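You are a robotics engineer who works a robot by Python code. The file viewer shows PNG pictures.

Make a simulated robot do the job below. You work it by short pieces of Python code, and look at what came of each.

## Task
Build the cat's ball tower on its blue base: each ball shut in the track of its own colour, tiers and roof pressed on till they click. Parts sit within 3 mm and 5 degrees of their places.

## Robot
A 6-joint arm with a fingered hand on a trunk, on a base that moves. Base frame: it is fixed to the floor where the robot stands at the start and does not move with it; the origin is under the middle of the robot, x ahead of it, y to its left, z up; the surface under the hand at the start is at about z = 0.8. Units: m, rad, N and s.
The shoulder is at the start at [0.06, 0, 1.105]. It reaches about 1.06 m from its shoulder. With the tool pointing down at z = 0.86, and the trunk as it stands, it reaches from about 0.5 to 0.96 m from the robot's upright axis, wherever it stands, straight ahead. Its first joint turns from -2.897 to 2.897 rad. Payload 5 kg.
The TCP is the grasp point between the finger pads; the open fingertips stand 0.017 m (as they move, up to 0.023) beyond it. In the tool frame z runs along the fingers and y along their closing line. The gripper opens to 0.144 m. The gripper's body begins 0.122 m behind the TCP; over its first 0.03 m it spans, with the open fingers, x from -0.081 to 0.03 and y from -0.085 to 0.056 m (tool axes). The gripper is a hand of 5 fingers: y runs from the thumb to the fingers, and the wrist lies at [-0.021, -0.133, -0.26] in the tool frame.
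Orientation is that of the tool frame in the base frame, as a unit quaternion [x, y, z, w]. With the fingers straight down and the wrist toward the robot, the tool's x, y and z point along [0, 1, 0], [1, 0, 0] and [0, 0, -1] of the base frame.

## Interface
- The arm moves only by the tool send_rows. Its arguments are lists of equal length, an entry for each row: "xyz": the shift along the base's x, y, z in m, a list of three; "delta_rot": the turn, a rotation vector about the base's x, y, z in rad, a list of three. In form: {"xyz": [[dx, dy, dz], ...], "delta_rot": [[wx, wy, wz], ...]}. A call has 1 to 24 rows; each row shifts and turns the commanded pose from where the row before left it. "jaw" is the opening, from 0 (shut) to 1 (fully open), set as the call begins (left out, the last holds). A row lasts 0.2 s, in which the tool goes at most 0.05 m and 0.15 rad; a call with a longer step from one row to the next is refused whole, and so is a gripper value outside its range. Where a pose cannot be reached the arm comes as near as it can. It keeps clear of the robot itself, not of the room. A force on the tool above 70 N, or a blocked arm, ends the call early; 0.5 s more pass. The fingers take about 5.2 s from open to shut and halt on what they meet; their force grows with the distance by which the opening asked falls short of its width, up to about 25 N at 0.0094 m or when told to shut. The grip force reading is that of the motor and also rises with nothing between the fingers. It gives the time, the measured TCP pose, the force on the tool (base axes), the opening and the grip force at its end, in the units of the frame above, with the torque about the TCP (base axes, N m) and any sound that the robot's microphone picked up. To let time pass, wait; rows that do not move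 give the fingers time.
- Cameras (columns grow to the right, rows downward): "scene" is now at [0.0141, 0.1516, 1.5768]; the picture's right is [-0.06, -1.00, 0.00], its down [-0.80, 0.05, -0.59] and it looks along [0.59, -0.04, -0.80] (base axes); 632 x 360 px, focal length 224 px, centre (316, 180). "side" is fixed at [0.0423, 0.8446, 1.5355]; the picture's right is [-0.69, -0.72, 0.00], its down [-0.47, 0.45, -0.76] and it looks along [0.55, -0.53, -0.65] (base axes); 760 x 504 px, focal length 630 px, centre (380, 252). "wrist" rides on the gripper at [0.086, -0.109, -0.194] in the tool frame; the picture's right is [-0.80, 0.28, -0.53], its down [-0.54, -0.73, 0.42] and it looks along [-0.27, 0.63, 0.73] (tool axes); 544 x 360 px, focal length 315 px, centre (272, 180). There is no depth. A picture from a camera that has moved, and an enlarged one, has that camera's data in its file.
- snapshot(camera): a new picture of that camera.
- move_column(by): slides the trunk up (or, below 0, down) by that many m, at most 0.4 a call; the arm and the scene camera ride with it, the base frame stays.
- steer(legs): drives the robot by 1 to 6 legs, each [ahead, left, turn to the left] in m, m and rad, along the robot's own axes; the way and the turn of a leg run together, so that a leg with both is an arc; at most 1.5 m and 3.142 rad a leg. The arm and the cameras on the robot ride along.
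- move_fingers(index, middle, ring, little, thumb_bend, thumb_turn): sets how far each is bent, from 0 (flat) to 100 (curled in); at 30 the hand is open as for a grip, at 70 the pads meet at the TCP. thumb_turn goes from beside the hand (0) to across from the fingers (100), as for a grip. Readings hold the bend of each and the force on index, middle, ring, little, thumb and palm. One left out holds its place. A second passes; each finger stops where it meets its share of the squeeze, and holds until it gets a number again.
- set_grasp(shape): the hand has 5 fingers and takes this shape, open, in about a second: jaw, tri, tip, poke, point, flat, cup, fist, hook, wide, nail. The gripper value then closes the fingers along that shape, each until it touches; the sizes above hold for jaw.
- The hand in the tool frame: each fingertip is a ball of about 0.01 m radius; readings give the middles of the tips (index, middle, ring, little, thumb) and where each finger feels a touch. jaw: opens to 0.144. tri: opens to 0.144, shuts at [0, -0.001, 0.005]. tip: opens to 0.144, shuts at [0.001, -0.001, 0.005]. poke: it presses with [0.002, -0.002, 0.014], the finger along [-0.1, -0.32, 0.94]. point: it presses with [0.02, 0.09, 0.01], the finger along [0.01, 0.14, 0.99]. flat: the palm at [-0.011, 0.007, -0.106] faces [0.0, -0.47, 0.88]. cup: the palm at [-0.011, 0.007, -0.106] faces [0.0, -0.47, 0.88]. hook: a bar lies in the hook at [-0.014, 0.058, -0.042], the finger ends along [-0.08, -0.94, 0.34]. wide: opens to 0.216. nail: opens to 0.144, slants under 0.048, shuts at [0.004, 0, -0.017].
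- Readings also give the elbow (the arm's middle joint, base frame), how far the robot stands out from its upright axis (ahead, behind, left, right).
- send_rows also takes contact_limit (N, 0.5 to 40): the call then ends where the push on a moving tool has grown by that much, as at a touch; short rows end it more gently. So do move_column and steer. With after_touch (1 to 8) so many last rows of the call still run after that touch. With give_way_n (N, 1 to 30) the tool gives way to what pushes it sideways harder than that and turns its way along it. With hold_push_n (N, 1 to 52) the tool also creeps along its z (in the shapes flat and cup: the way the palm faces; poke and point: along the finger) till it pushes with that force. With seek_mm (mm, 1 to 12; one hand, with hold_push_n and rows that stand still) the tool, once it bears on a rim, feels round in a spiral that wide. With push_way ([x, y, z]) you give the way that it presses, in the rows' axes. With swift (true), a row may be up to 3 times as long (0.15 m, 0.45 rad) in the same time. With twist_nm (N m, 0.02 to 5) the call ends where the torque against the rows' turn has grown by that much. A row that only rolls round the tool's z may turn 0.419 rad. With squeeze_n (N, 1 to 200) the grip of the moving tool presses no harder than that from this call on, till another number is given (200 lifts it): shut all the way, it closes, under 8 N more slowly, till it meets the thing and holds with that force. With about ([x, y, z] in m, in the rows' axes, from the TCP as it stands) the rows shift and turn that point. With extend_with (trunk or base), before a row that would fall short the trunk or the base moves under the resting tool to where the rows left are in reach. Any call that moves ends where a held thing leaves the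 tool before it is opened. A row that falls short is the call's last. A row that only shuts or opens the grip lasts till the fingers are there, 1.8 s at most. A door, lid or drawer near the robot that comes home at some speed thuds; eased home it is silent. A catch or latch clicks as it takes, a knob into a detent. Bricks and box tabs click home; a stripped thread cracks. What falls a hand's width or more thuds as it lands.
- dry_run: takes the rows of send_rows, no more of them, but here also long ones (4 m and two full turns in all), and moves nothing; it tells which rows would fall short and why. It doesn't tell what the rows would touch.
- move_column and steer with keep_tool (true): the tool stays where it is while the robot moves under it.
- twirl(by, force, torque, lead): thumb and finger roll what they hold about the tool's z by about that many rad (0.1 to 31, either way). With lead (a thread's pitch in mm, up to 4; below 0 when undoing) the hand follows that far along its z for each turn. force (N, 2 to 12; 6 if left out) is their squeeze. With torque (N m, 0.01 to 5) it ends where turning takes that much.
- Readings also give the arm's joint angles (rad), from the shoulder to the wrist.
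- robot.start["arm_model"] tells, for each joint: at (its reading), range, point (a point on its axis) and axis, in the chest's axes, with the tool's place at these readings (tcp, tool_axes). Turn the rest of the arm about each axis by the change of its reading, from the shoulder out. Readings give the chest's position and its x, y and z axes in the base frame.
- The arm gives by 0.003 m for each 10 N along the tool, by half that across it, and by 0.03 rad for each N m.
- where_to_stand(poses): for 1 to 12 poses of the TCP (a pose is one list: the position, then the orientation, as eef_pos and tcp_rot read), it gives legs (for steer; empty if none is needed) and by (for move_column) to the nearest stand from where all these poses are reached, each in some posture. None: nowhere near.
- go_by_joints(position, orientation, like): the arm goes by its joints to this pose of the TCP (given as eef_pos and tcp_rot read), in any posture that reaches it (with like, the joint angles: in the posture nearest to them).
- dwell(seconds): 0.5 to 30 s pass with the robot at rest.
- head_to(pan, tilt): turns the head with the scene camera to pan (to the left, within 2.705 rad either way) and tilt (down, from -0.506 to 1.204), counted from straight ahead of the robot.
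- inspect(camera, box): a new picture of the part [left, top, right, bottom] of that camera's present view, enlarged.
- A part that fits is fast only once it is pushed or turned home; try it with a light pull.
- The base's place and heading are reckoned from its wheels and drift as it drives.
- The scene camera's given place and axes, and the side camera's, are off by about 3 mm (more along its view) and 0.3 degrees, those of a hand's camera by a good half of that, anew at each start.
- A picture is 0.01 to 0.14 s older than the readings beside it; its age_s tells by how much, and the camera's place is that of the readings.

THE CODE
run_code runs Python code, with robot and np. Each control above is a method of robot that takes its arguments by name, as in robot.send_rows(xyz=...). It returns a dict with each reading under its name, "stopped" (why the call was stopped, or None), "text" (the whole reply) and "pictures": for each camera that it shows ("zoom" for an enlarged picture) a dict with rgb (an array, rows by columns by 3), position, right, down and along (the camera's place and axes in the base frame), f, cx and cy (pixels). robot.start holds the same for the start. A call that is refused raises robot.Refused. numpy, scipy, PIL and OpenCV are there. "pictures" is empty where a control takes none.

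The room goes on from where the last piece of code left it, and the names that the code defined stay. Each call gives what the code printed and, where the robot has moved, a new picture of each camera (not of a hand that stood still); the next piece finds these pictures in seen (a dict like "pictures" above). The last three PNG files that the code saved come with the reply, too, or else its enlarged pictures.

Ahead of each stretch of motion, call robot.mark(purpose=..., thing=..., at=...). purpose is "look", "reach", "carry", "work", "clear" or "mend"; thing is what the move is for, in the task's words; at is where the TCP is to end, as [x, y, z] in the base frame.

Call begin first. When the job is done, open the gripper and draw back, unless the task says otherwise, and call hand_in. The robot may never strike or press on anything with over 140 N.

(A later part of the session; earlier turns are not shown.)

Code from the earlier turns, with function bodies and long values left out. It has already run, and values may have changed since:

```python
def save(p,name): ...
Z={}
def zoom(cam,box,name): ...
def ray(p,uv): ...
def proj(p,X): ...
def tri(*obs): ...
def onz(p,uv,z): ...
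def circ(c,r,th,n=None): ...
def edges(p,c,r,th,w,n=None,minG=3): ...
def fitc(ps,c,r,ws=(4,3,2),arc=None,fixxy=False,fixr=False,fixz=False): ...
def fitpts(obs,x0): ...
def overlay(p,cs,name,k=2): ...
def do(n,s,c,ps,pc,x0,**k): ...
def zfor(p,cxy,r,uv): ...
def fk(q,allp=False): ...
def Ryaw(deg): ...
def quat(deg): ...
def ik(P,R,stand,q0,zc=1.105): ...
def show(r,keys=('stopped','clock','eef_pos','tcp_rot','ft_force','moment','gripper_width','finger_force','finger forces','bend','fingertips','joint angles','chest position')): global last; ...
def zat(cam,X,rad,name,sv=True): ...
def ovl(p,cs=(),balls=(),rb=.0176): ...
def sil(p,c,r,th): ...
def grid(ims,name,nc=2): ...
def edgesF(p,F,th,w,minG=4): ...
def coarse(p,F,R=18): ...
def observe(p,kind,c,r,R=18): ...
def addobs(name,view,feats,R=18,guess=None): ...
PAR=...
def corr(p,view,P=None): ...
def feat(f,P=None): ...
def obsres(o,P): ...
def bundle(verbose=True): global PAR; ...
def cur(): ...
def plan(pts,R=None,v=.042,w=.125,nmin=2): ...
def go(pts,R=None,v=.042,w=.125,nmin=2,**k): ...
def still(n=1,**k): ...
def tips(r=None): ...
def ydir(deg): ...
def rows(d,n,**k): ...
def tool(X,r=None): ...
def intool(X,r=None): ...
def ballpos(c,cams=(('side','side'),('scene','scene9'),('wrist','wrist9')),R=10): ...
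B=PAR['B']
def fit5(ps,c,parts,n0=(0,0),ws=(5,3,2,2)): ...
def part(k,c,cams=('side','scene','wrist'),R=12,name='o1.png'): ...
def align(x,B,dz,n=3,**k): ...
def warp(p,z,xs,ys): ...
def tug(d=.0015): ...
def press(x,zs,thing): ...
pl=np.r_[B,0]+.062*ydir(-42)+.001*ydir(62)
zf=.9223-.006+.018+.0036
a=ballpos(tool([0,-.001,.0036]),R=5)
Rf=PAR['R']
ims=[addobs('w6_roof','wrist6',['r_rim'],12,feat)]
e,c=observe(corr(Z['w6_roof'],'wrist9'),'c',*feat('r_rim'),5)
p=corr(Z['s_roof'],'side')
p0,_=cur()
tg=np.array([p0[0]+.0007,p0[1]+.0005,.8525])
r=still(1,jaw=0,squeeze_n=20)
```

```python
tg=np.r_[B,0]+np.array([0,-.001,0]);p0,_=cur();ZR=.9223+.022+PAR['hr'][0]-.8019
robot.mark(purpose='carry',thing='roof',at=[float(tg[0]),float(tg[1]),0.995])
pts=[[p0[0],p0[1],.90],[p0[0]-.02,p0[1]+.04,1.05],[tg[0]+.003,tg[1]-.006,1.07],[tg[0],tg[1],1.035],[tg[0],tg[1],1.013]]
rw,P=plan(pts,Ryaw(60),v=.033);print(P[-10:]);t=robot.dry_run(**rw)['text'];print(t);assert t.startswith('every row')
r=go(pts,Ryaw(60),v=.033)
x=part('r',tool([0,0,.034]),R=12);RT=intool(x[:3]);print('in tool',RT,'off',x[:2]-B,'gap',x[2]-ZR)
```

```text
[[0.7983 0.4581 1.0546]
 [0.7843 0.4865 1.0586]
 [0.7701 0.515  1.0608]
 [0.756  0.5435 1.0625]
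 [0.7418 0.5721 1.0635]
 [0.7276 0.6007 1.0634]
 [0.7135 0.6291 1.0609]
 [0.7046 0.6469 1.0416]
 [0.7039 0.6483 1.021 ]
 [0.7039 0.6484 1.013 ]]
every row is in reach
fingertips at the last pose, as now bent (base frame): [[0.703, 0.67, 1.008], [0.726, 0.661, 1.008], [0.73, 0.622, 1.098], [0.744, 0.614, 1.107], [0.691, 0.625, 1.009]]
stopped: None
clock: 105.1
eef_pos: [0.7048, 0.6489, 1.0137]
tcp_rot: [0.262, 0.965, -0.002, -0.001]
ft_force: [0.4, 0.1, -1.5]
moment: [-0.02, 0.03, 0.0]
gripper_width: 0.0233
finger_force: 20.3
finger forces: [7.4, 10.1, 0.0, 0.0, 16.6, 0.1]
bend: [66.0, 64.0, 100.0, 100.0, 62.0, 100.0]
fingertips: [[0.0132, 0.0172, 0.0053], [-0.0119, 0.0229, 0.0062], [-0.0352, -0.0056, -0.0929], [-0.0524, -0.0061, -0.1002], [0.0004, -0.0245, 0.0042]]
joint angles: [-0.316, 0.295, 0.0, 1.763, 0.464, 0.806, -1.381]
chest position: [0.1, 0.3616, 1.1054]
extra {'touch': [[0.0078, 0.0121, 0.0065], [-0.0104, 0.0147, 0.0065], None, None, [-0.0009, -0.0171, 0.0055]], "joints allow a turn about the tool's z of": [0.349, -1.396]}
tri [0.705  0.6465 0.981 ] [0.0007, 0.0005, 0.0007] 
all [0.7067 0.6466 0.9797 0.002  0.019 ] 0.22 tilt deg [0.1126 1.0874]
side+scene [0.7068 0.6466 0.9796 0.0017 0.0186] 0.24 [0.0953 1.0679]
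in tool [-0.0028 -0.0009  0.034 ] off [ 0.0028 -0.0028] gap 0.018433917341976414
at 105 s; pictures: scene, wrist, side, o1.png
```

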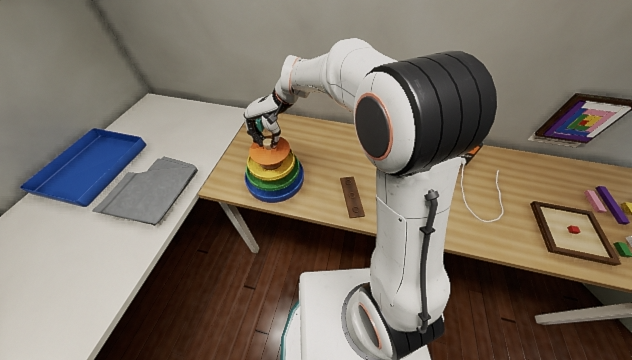

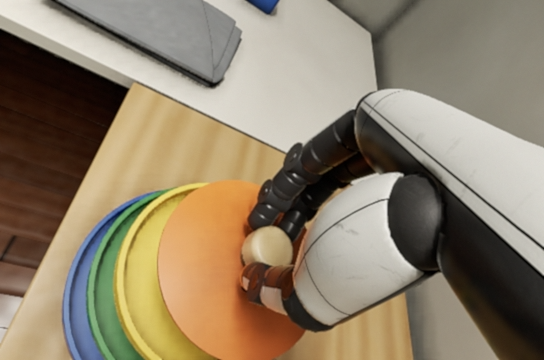

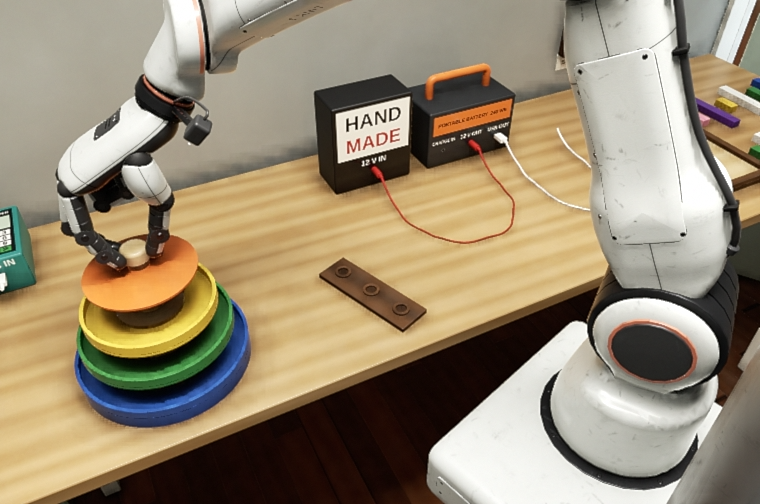

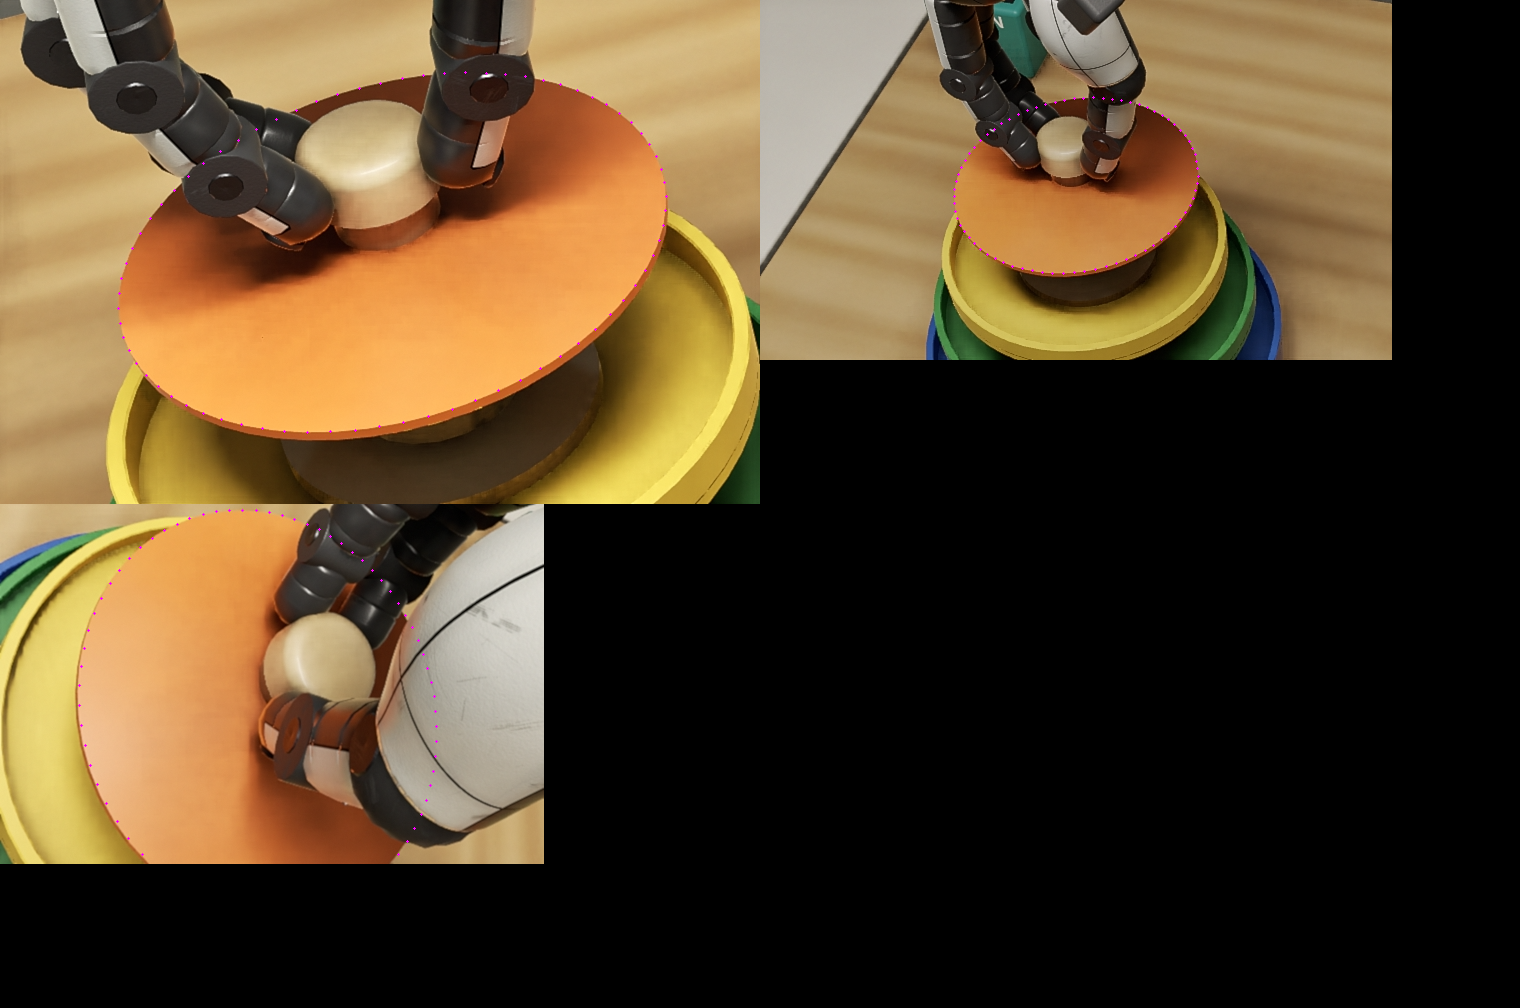

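```python
r=align(x,B-[.0003,0],-.007,n=3)
x=part('r',tool(RT),cams=('side','scene'),R=12);print('in tool',intool(x[:3]),'off',x[:2]-B,'gap',x[2]-ZR)
```

```text
shift [-0.0032  0.0022 -0.007 ] turn [ 0.019 -0.002  0.   ]
stopped: None
clock: 107.0
eef_pos: [0.6995, 0.6505, 1.0066]
tcp_rot: [0.261, 0.965, 0.008, -0.001]
ft_force: [-0.5, 0.2, -0.5]
moment: [-0.02, -0.03, 0.02]
gripper_width: 0.0233
finger_force: 19.5
finger forces: [7.4, 10.0, 0.1, 0.0, 16.5, 0.1]
bend: [66.0, 64.0, 100.0, 100.0, 62.0, 100.0]
fingertips: [[0.0132, 0.0172, 0.0053], [-0.0119, 0.0229, 0.0062], [-0.0352, -0.0056, -0.0929], [-0.0524, -0.0061, -0.1002], [0.0004, -0.0245, 0.0042]]
joint angles: [-0.311, 0.291, 0.0, 1.794, 0.524, 0.782, -1.426]
chest position: [0.1, 0.3616, 1.1054]
extra {'touch': [[0.0073, 0.0124, 0.0058], [-0.0104, 0.015, 0.0062], None, None, [-0.0014, -0.0175, 0.0054]], "joints allow a turn about the tool's z of": [0.349, -1.396]}
tri [0.7029 0.6482 0.9718] [0.0, 0.0] 
all [ 0.7028  0.6482  0.9719 -0.0009  0.    ] 0.24 tilt deg [-0.0525  0.0026]
in tool [-0.0043 -0.0008  0.0347] off [-0.001  -0.0012] gap 0.010653340033382697
at 107 s; pictures: scene, wrist, side, o1.png
```

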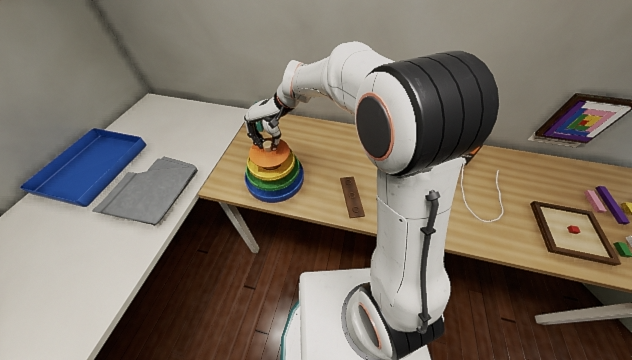

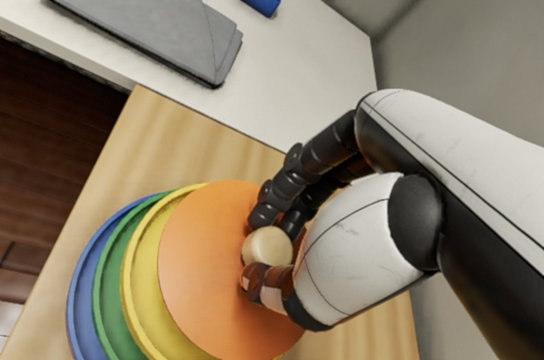

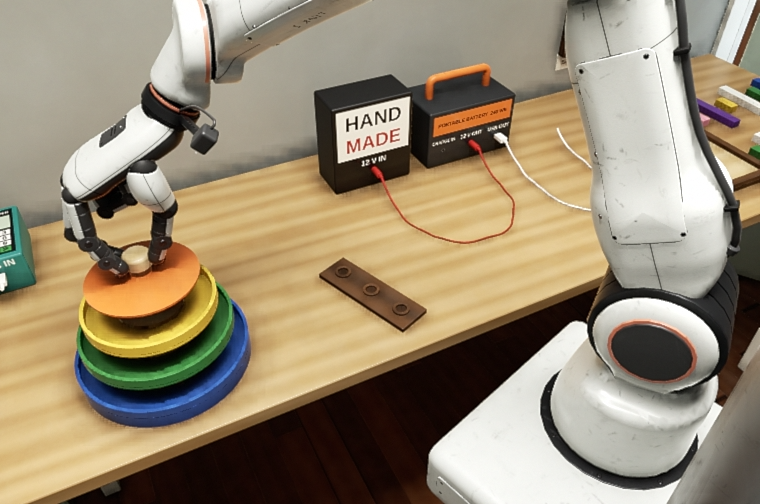

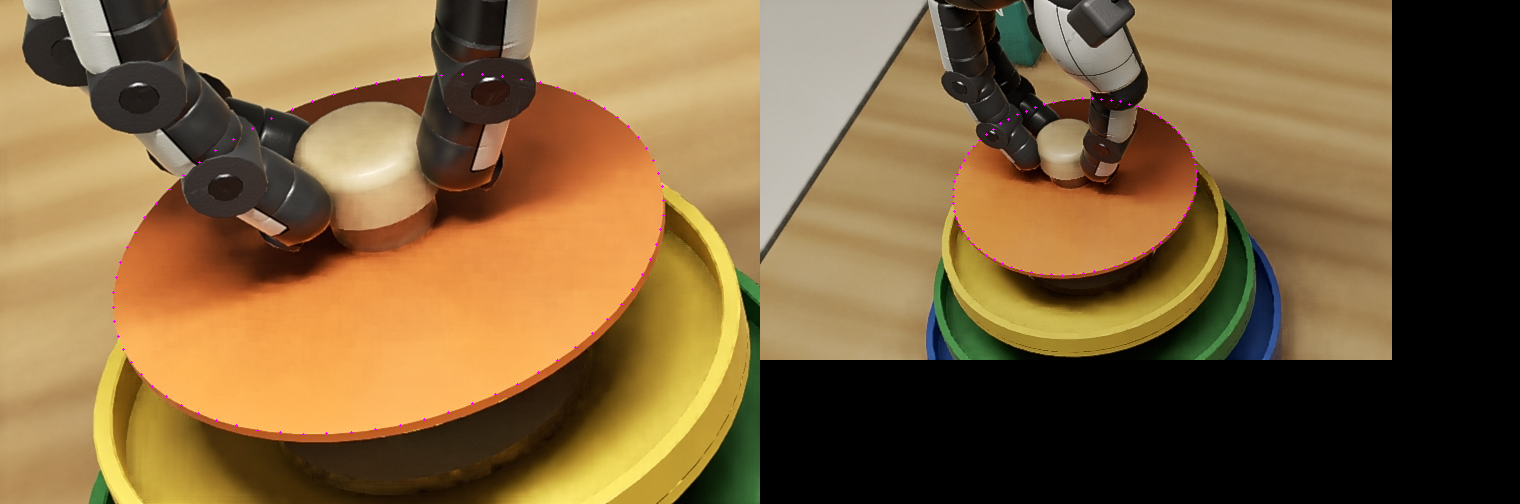

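```python
r=press(x,ZR,'roof')
x=part('r',tool(RT),cams=('side','scene'),R=12);print('in tool',intool(x[:3]),'off',x[:2]-B,'gap',x[2]-ZR)
```

```text
stopped: stopped in row 14: the force on the tool changed by as much as was asked; the commanded pose now lies on the row's line, as far along as the tool got
clock: 110.3
eef_pos: [0.701, 0.6516, 0.9954]
tcp_rot: [0.261, 0.965, 0.007, -0.002]
ft_force: [-2.7, -1.2, 2.0]
moment: [-0.05, 0.06, 0.0]
gripper_width: 0.0232
finger_force: 19.8
finger forces: [7.9, 10.0, 0.0, 0.0, 18.8, 0.0]
bend: [66.0, 64.0, 100.0, 100.0, 62.0, 100.0]
fingertips: [[0.0132, 0.0172, 0.0053], [-0.0132, 0.0221, 0.0045], [-0.0352, -0.0056, -0.0929], [-0.0524, -0.0061, -0.1002], [0.0004, -0.0245, 0.0042]]
joint angles: [-0.312, 0.309, 0.0, 1.796, 0.545, 0.763, -1.44]
chest position: [0.0997, 0.3615, 1.1053]
extra {'touch': [[0.0079, 0.0128, 0.0057], [-0.0103, 0.015, 0.0065], None, None, [-0.0013, -0.0171, 0.0049]], "joints allow a turn about the tool's z of": [0.349, -1.396], 'heard': 'snap', 'stopped in row 14': "the force on the tool changed by as much as was asked; the commanded pose now lies on the row's line, as far along as the tool got"}
tri [0.704  0.6493 0.9614] [0.0001, 0.0001] 
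all [ 0.7041  0.6492  0.9614  0.002  -0.0015] 0.25 tilt deg [ 0.1138 -0.0885]
in tool [-0.0041 -0.0009  0.0339] off [ 0.0002 -0.0002] gap 0.00022150169543422304
at 110 s; pictures: scene, wrist, side, o1.png
```

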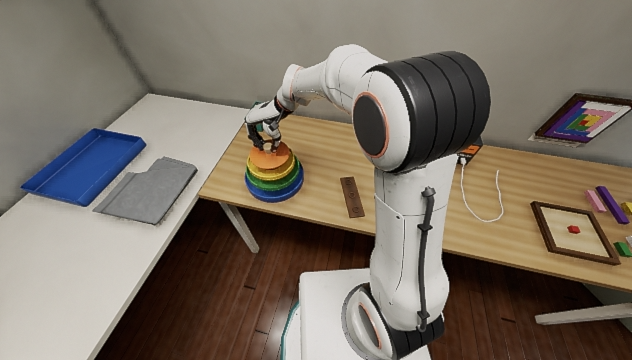

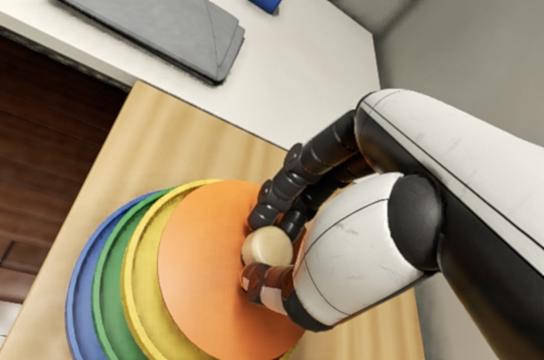

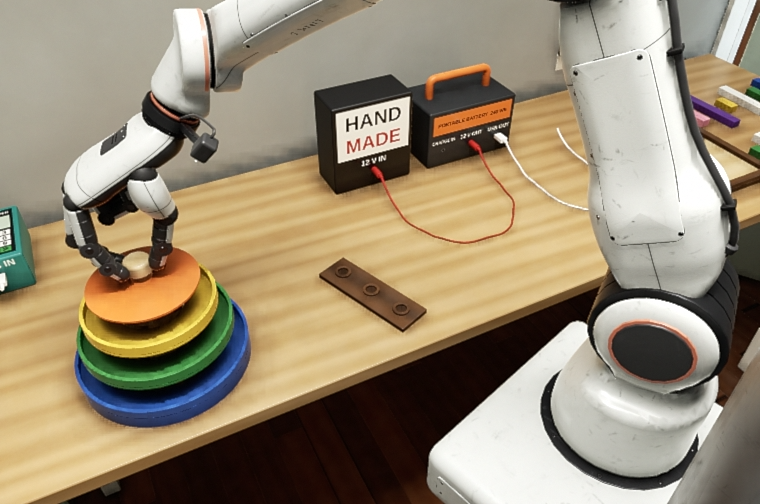

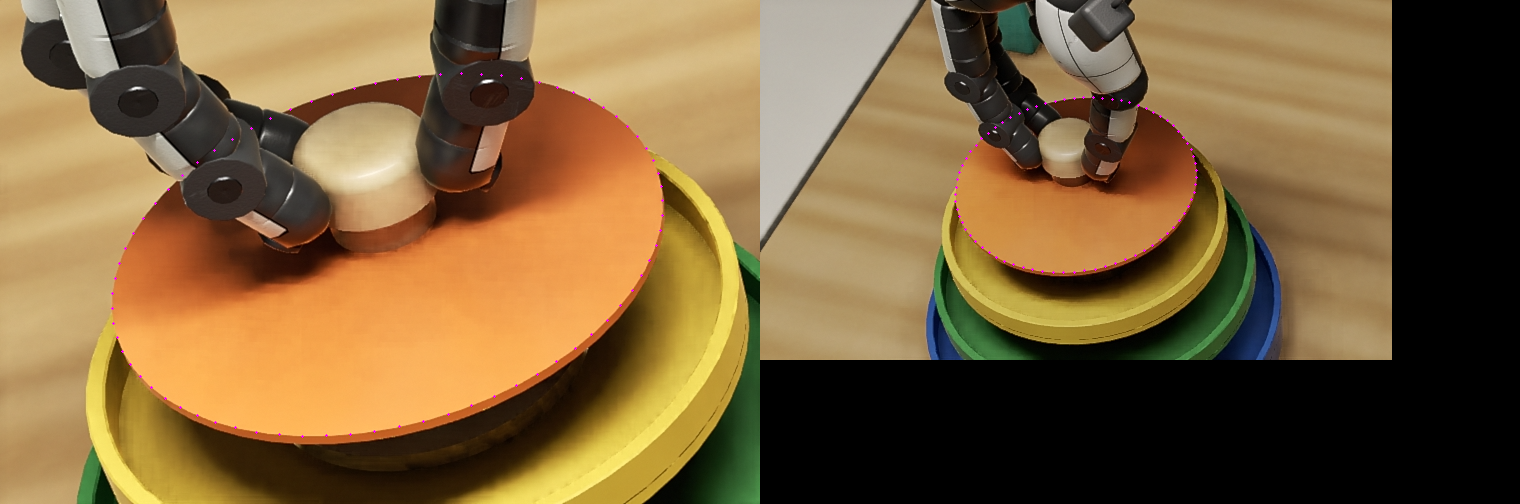

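```python
r=tug(.0018)
x=part('r',[*B,ZR],cams=('side','scene'),R=8);print('off',x[:2]-B,'gap',x[2]-ZR)
```

```text
stopped: None
clock: 111.3
eef_pos: [0.701, 0.6516, 0.9957]
tcp_rot: [0.26, 0.966, 0.007, -0.002]
ft_force: [-3.3, -0.5, -1.0]
moment: [-0.01, 0.04, -0.05]
gripper_width: 0.0233
finger_force: 20.1
finger forces: [7.6, 9.6, 0.0, 0.0, 17.8, 0.0]
bend: [66.0, 64.0, 100.0, 100.0, 62.0, 100.0]
fingertips: [[0.0132, 0.0172, 0.0053], [-0.0132, 0.0221, 0.0045], [-0.0352, -0.0056, -0.0929], [-0.0524, -0.0061, -0.1002], [0.0004, -0.0245, 0.0042]]
joint angles: [-0.312, 0.309, 0.0, 1.796, 0.545, 0.764, -1.44]
chest position: [0.0999, 0.3616, 1.1054]
extra {'mean force': [-1.32, -0.03, -1.68], 'touch': [[0.0067, 0.0127, 0.0057], [-0.01, 0.0153, 0.0061], None, None, [-0.0009, -0.0173, 0.0051]], "joints allow a turn about the tool's z of": [0.349, -1.396]}
tri [0.7039 0.6493 0.9615] [0.0001, 0.0001] 
all [ 0.704   0.6493  0.9615  0.0022 -0.0017] 0.25 tilt deg [ 0.126  -0.0968]
off [ 0.0001 -0.0001] gap 0.00032239421121293965
at 111 s; pictures: scene, wrist, side, o1.png
```

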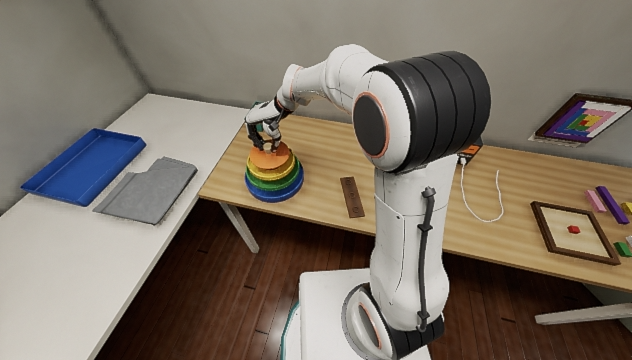

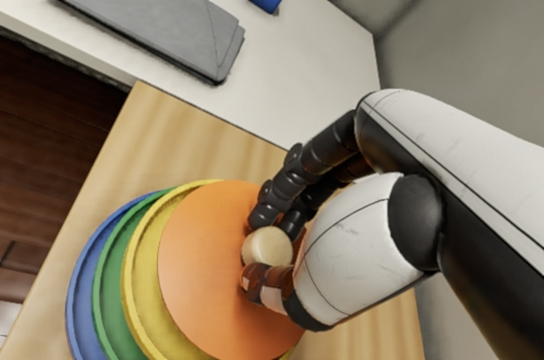

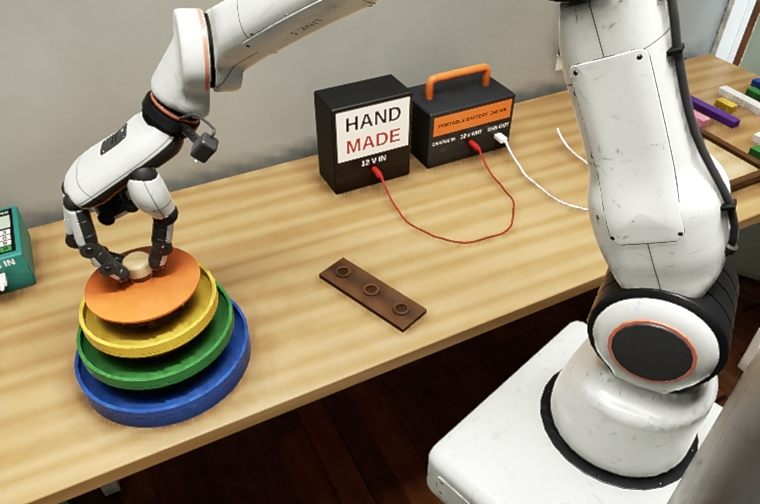

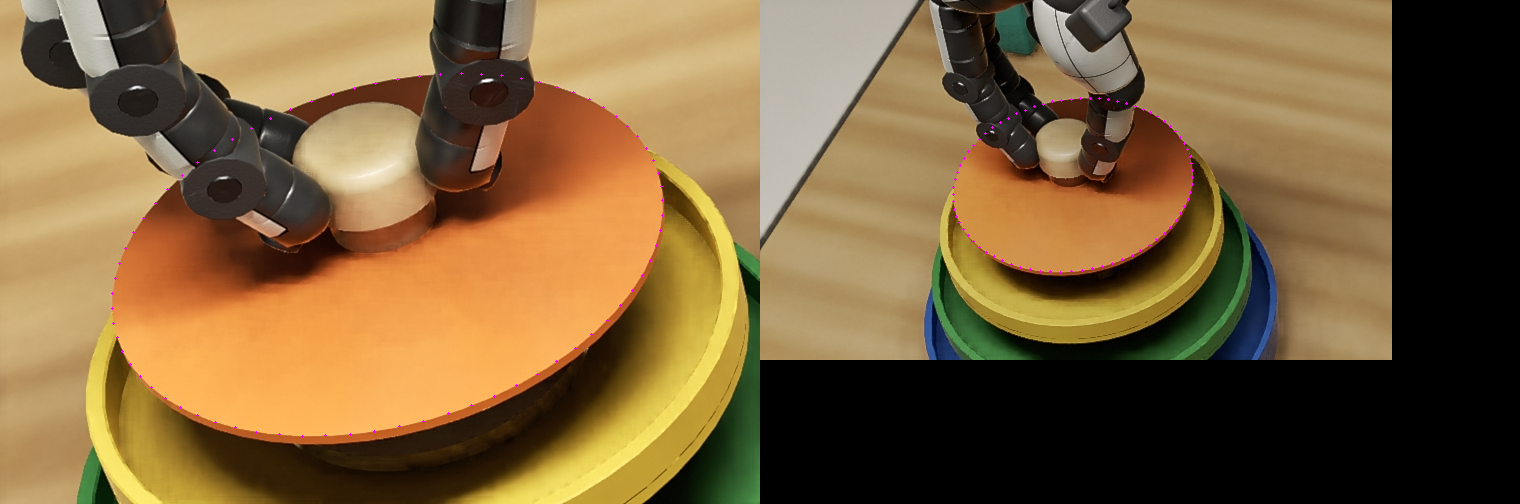

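```python
robot.mark(purpose='clear',thing='roof',at=[0.69,0.44,1.09])
r=still(1,jaw=0.36)
assert 'heard' not in r and max(r['finger forces'])<1
p0,_=cur()
r=go([[p0[0],p0[1],1.035],[p0[0],p0[1]-.005,1.09],[.69,.44,1.09]],Ryaw(58),v=.035,jaw=.9)
xr=part('r',[*B,ZR],cams=('side','scene'),R=6)
ps=[corr(zat(c,[*B,.9],.135,'t',0),v) for c,v in[('side','side'),('scene','scene9'),('wrist','wrist9')]]
for k,z in[('b',.8321),('g',.8772),('y',.9223)]:
    xx,m,_=fit5(ps[:2],np.r_[B,z+.0074],[(0,PAR['r'+k+'r'][0])],ws=(3,2,2));print(k,'off',xx[:3]-np.r_[B,z+.0074],'tilt',np.degrees(xx[3:]),m)
grid([p['rgb'] for p in ps],'o1.png')
```

```text
stopped: None
clock: 113.0
eef_pos: [0.7025, 0.6511, 0.9952]
tcp_rot: [0.26, 0.966, 0.007, -0.002]
ft_force: [0.4, 0.1, 0.3]
moment: [0.0, 0.01, -0.01]
gripper_width: 0.05
finger_force: 0.0
finger forces: [0.0, 0.1, 0.0, 0.1, 0.0, 0.0]
bend: [56.0, 56.0, 96.0, 97.0, 56.0, 100.0]
fingertips: [[0.0123, 0.0345, 0.0064], [-0.0123, 0.0364, 0.0061], [-0.0354, -0.0096, -0.0802], [-0.0515, -0.0109, -0.0896], [0.0, -0.0369, 0.0049]]
joint angles: [-0.312, 0.309, 0.0, 1.794, 0.545, 0.764, -1.44]
chest position: [0.1, 0.3615, 1.1054]
extra {'mean force': [-0.76, 0.04, -0.35], "joints allow a turn about the tool's z of": [0.349, -1.396]}
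stopped: None
clock: 116.3
eef_pos: [0.6903, 0.4401, 1.0898]
tcp_rot: [0.275, 0.961, 0.002, 0.002]
ft_force: [0.1, -0.2, 0.2]
moment: [-0.02, 0.01, 0.01]
gripper_width: 0.1313
finger_force: 0.0
finger forces: [0.1, 0.0, 0.0, 0.0, 0.0, 0.1]
bend: [34.0, 34.0, 95.0, 96.0, 34.0, 98.0]
fingertips: [[0.0119, 0.0745, 0.0067], [-0.0118, 0.0751, 0.0054], [-0.0352, -0.0103, -0.0798], [-0.0526, -0.0118, -0.0885], [-0.0002, -0.0761, 0.0047]]
joint angles: [0.099, 0.112, 0.0, 1.805, 0.363, 1.199, -1.752]
chest position: [0.1003, 0.361, 1.1052]
extra {"joints allow a turn about the tool's z of": [0.698, -1.047]}
tri [0.7038 0.6493 0.9616] [0.0001, 0.0001] 
all [ 0.7039  0.6493  0.9617  0.001  -0.0008] 0.25 tilt deg [ 0.0568 -0.0462]
b off [-0.0002  0.      0.0001] tilt [-0.0619 -0.0028] 0.21
g off [-0.0001 -0.      0.    ] tilt [ 0.0654 -0.0538] 0.22
y off [-0.0003 -0.0001  0.0003] tilt [ 0.0618 -0.0405] 0.25
at 116 s; pictures: scene, wrist, side, o1.png
```

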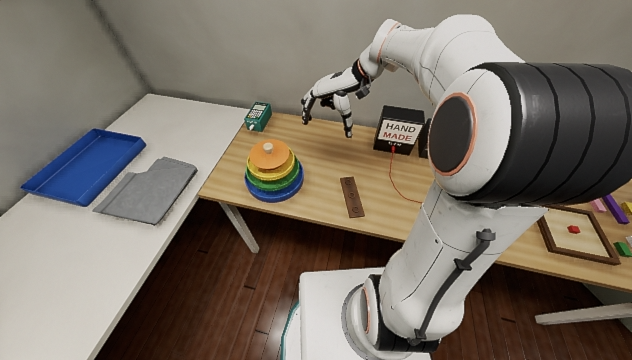

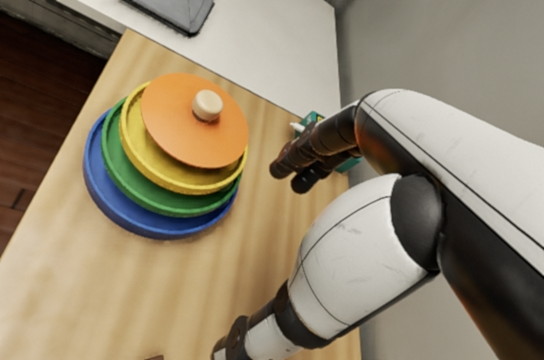

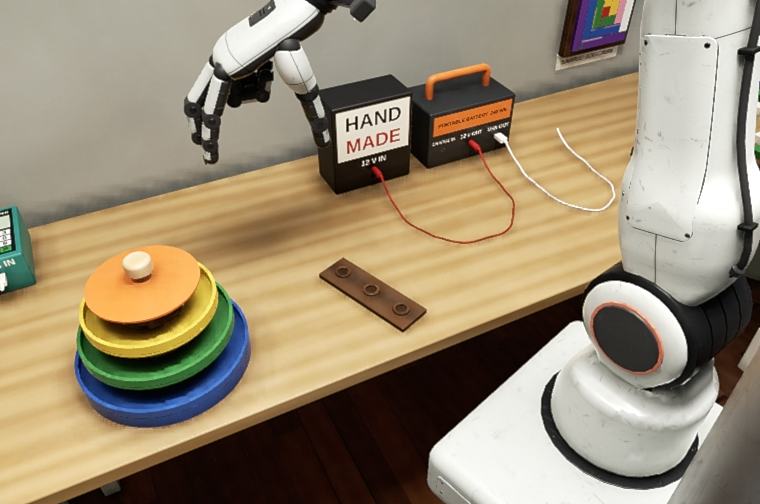

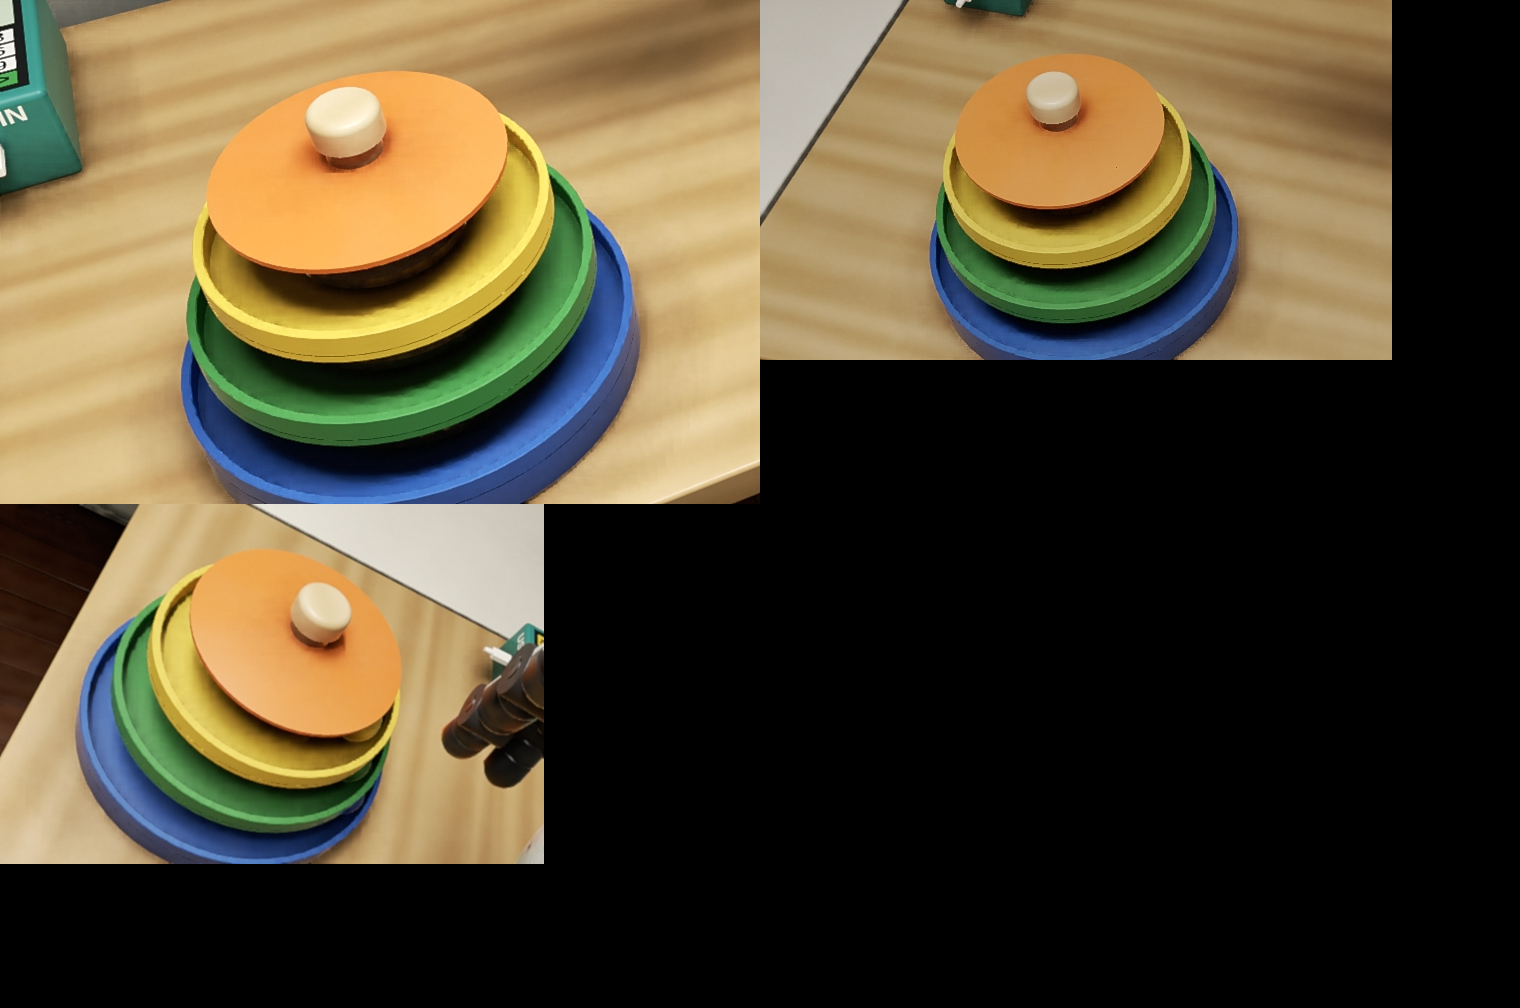

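```python
p=zat('wrist',[.762,.596,.888],.045,'balls_end')
```

```text
at 116 s; pictures: balls_end.png
```

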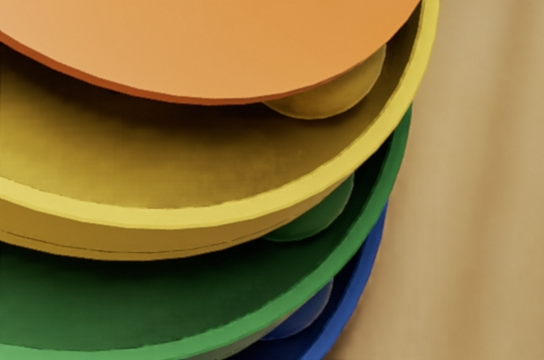

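Request:
hand_in()

```text
Handed in.
```

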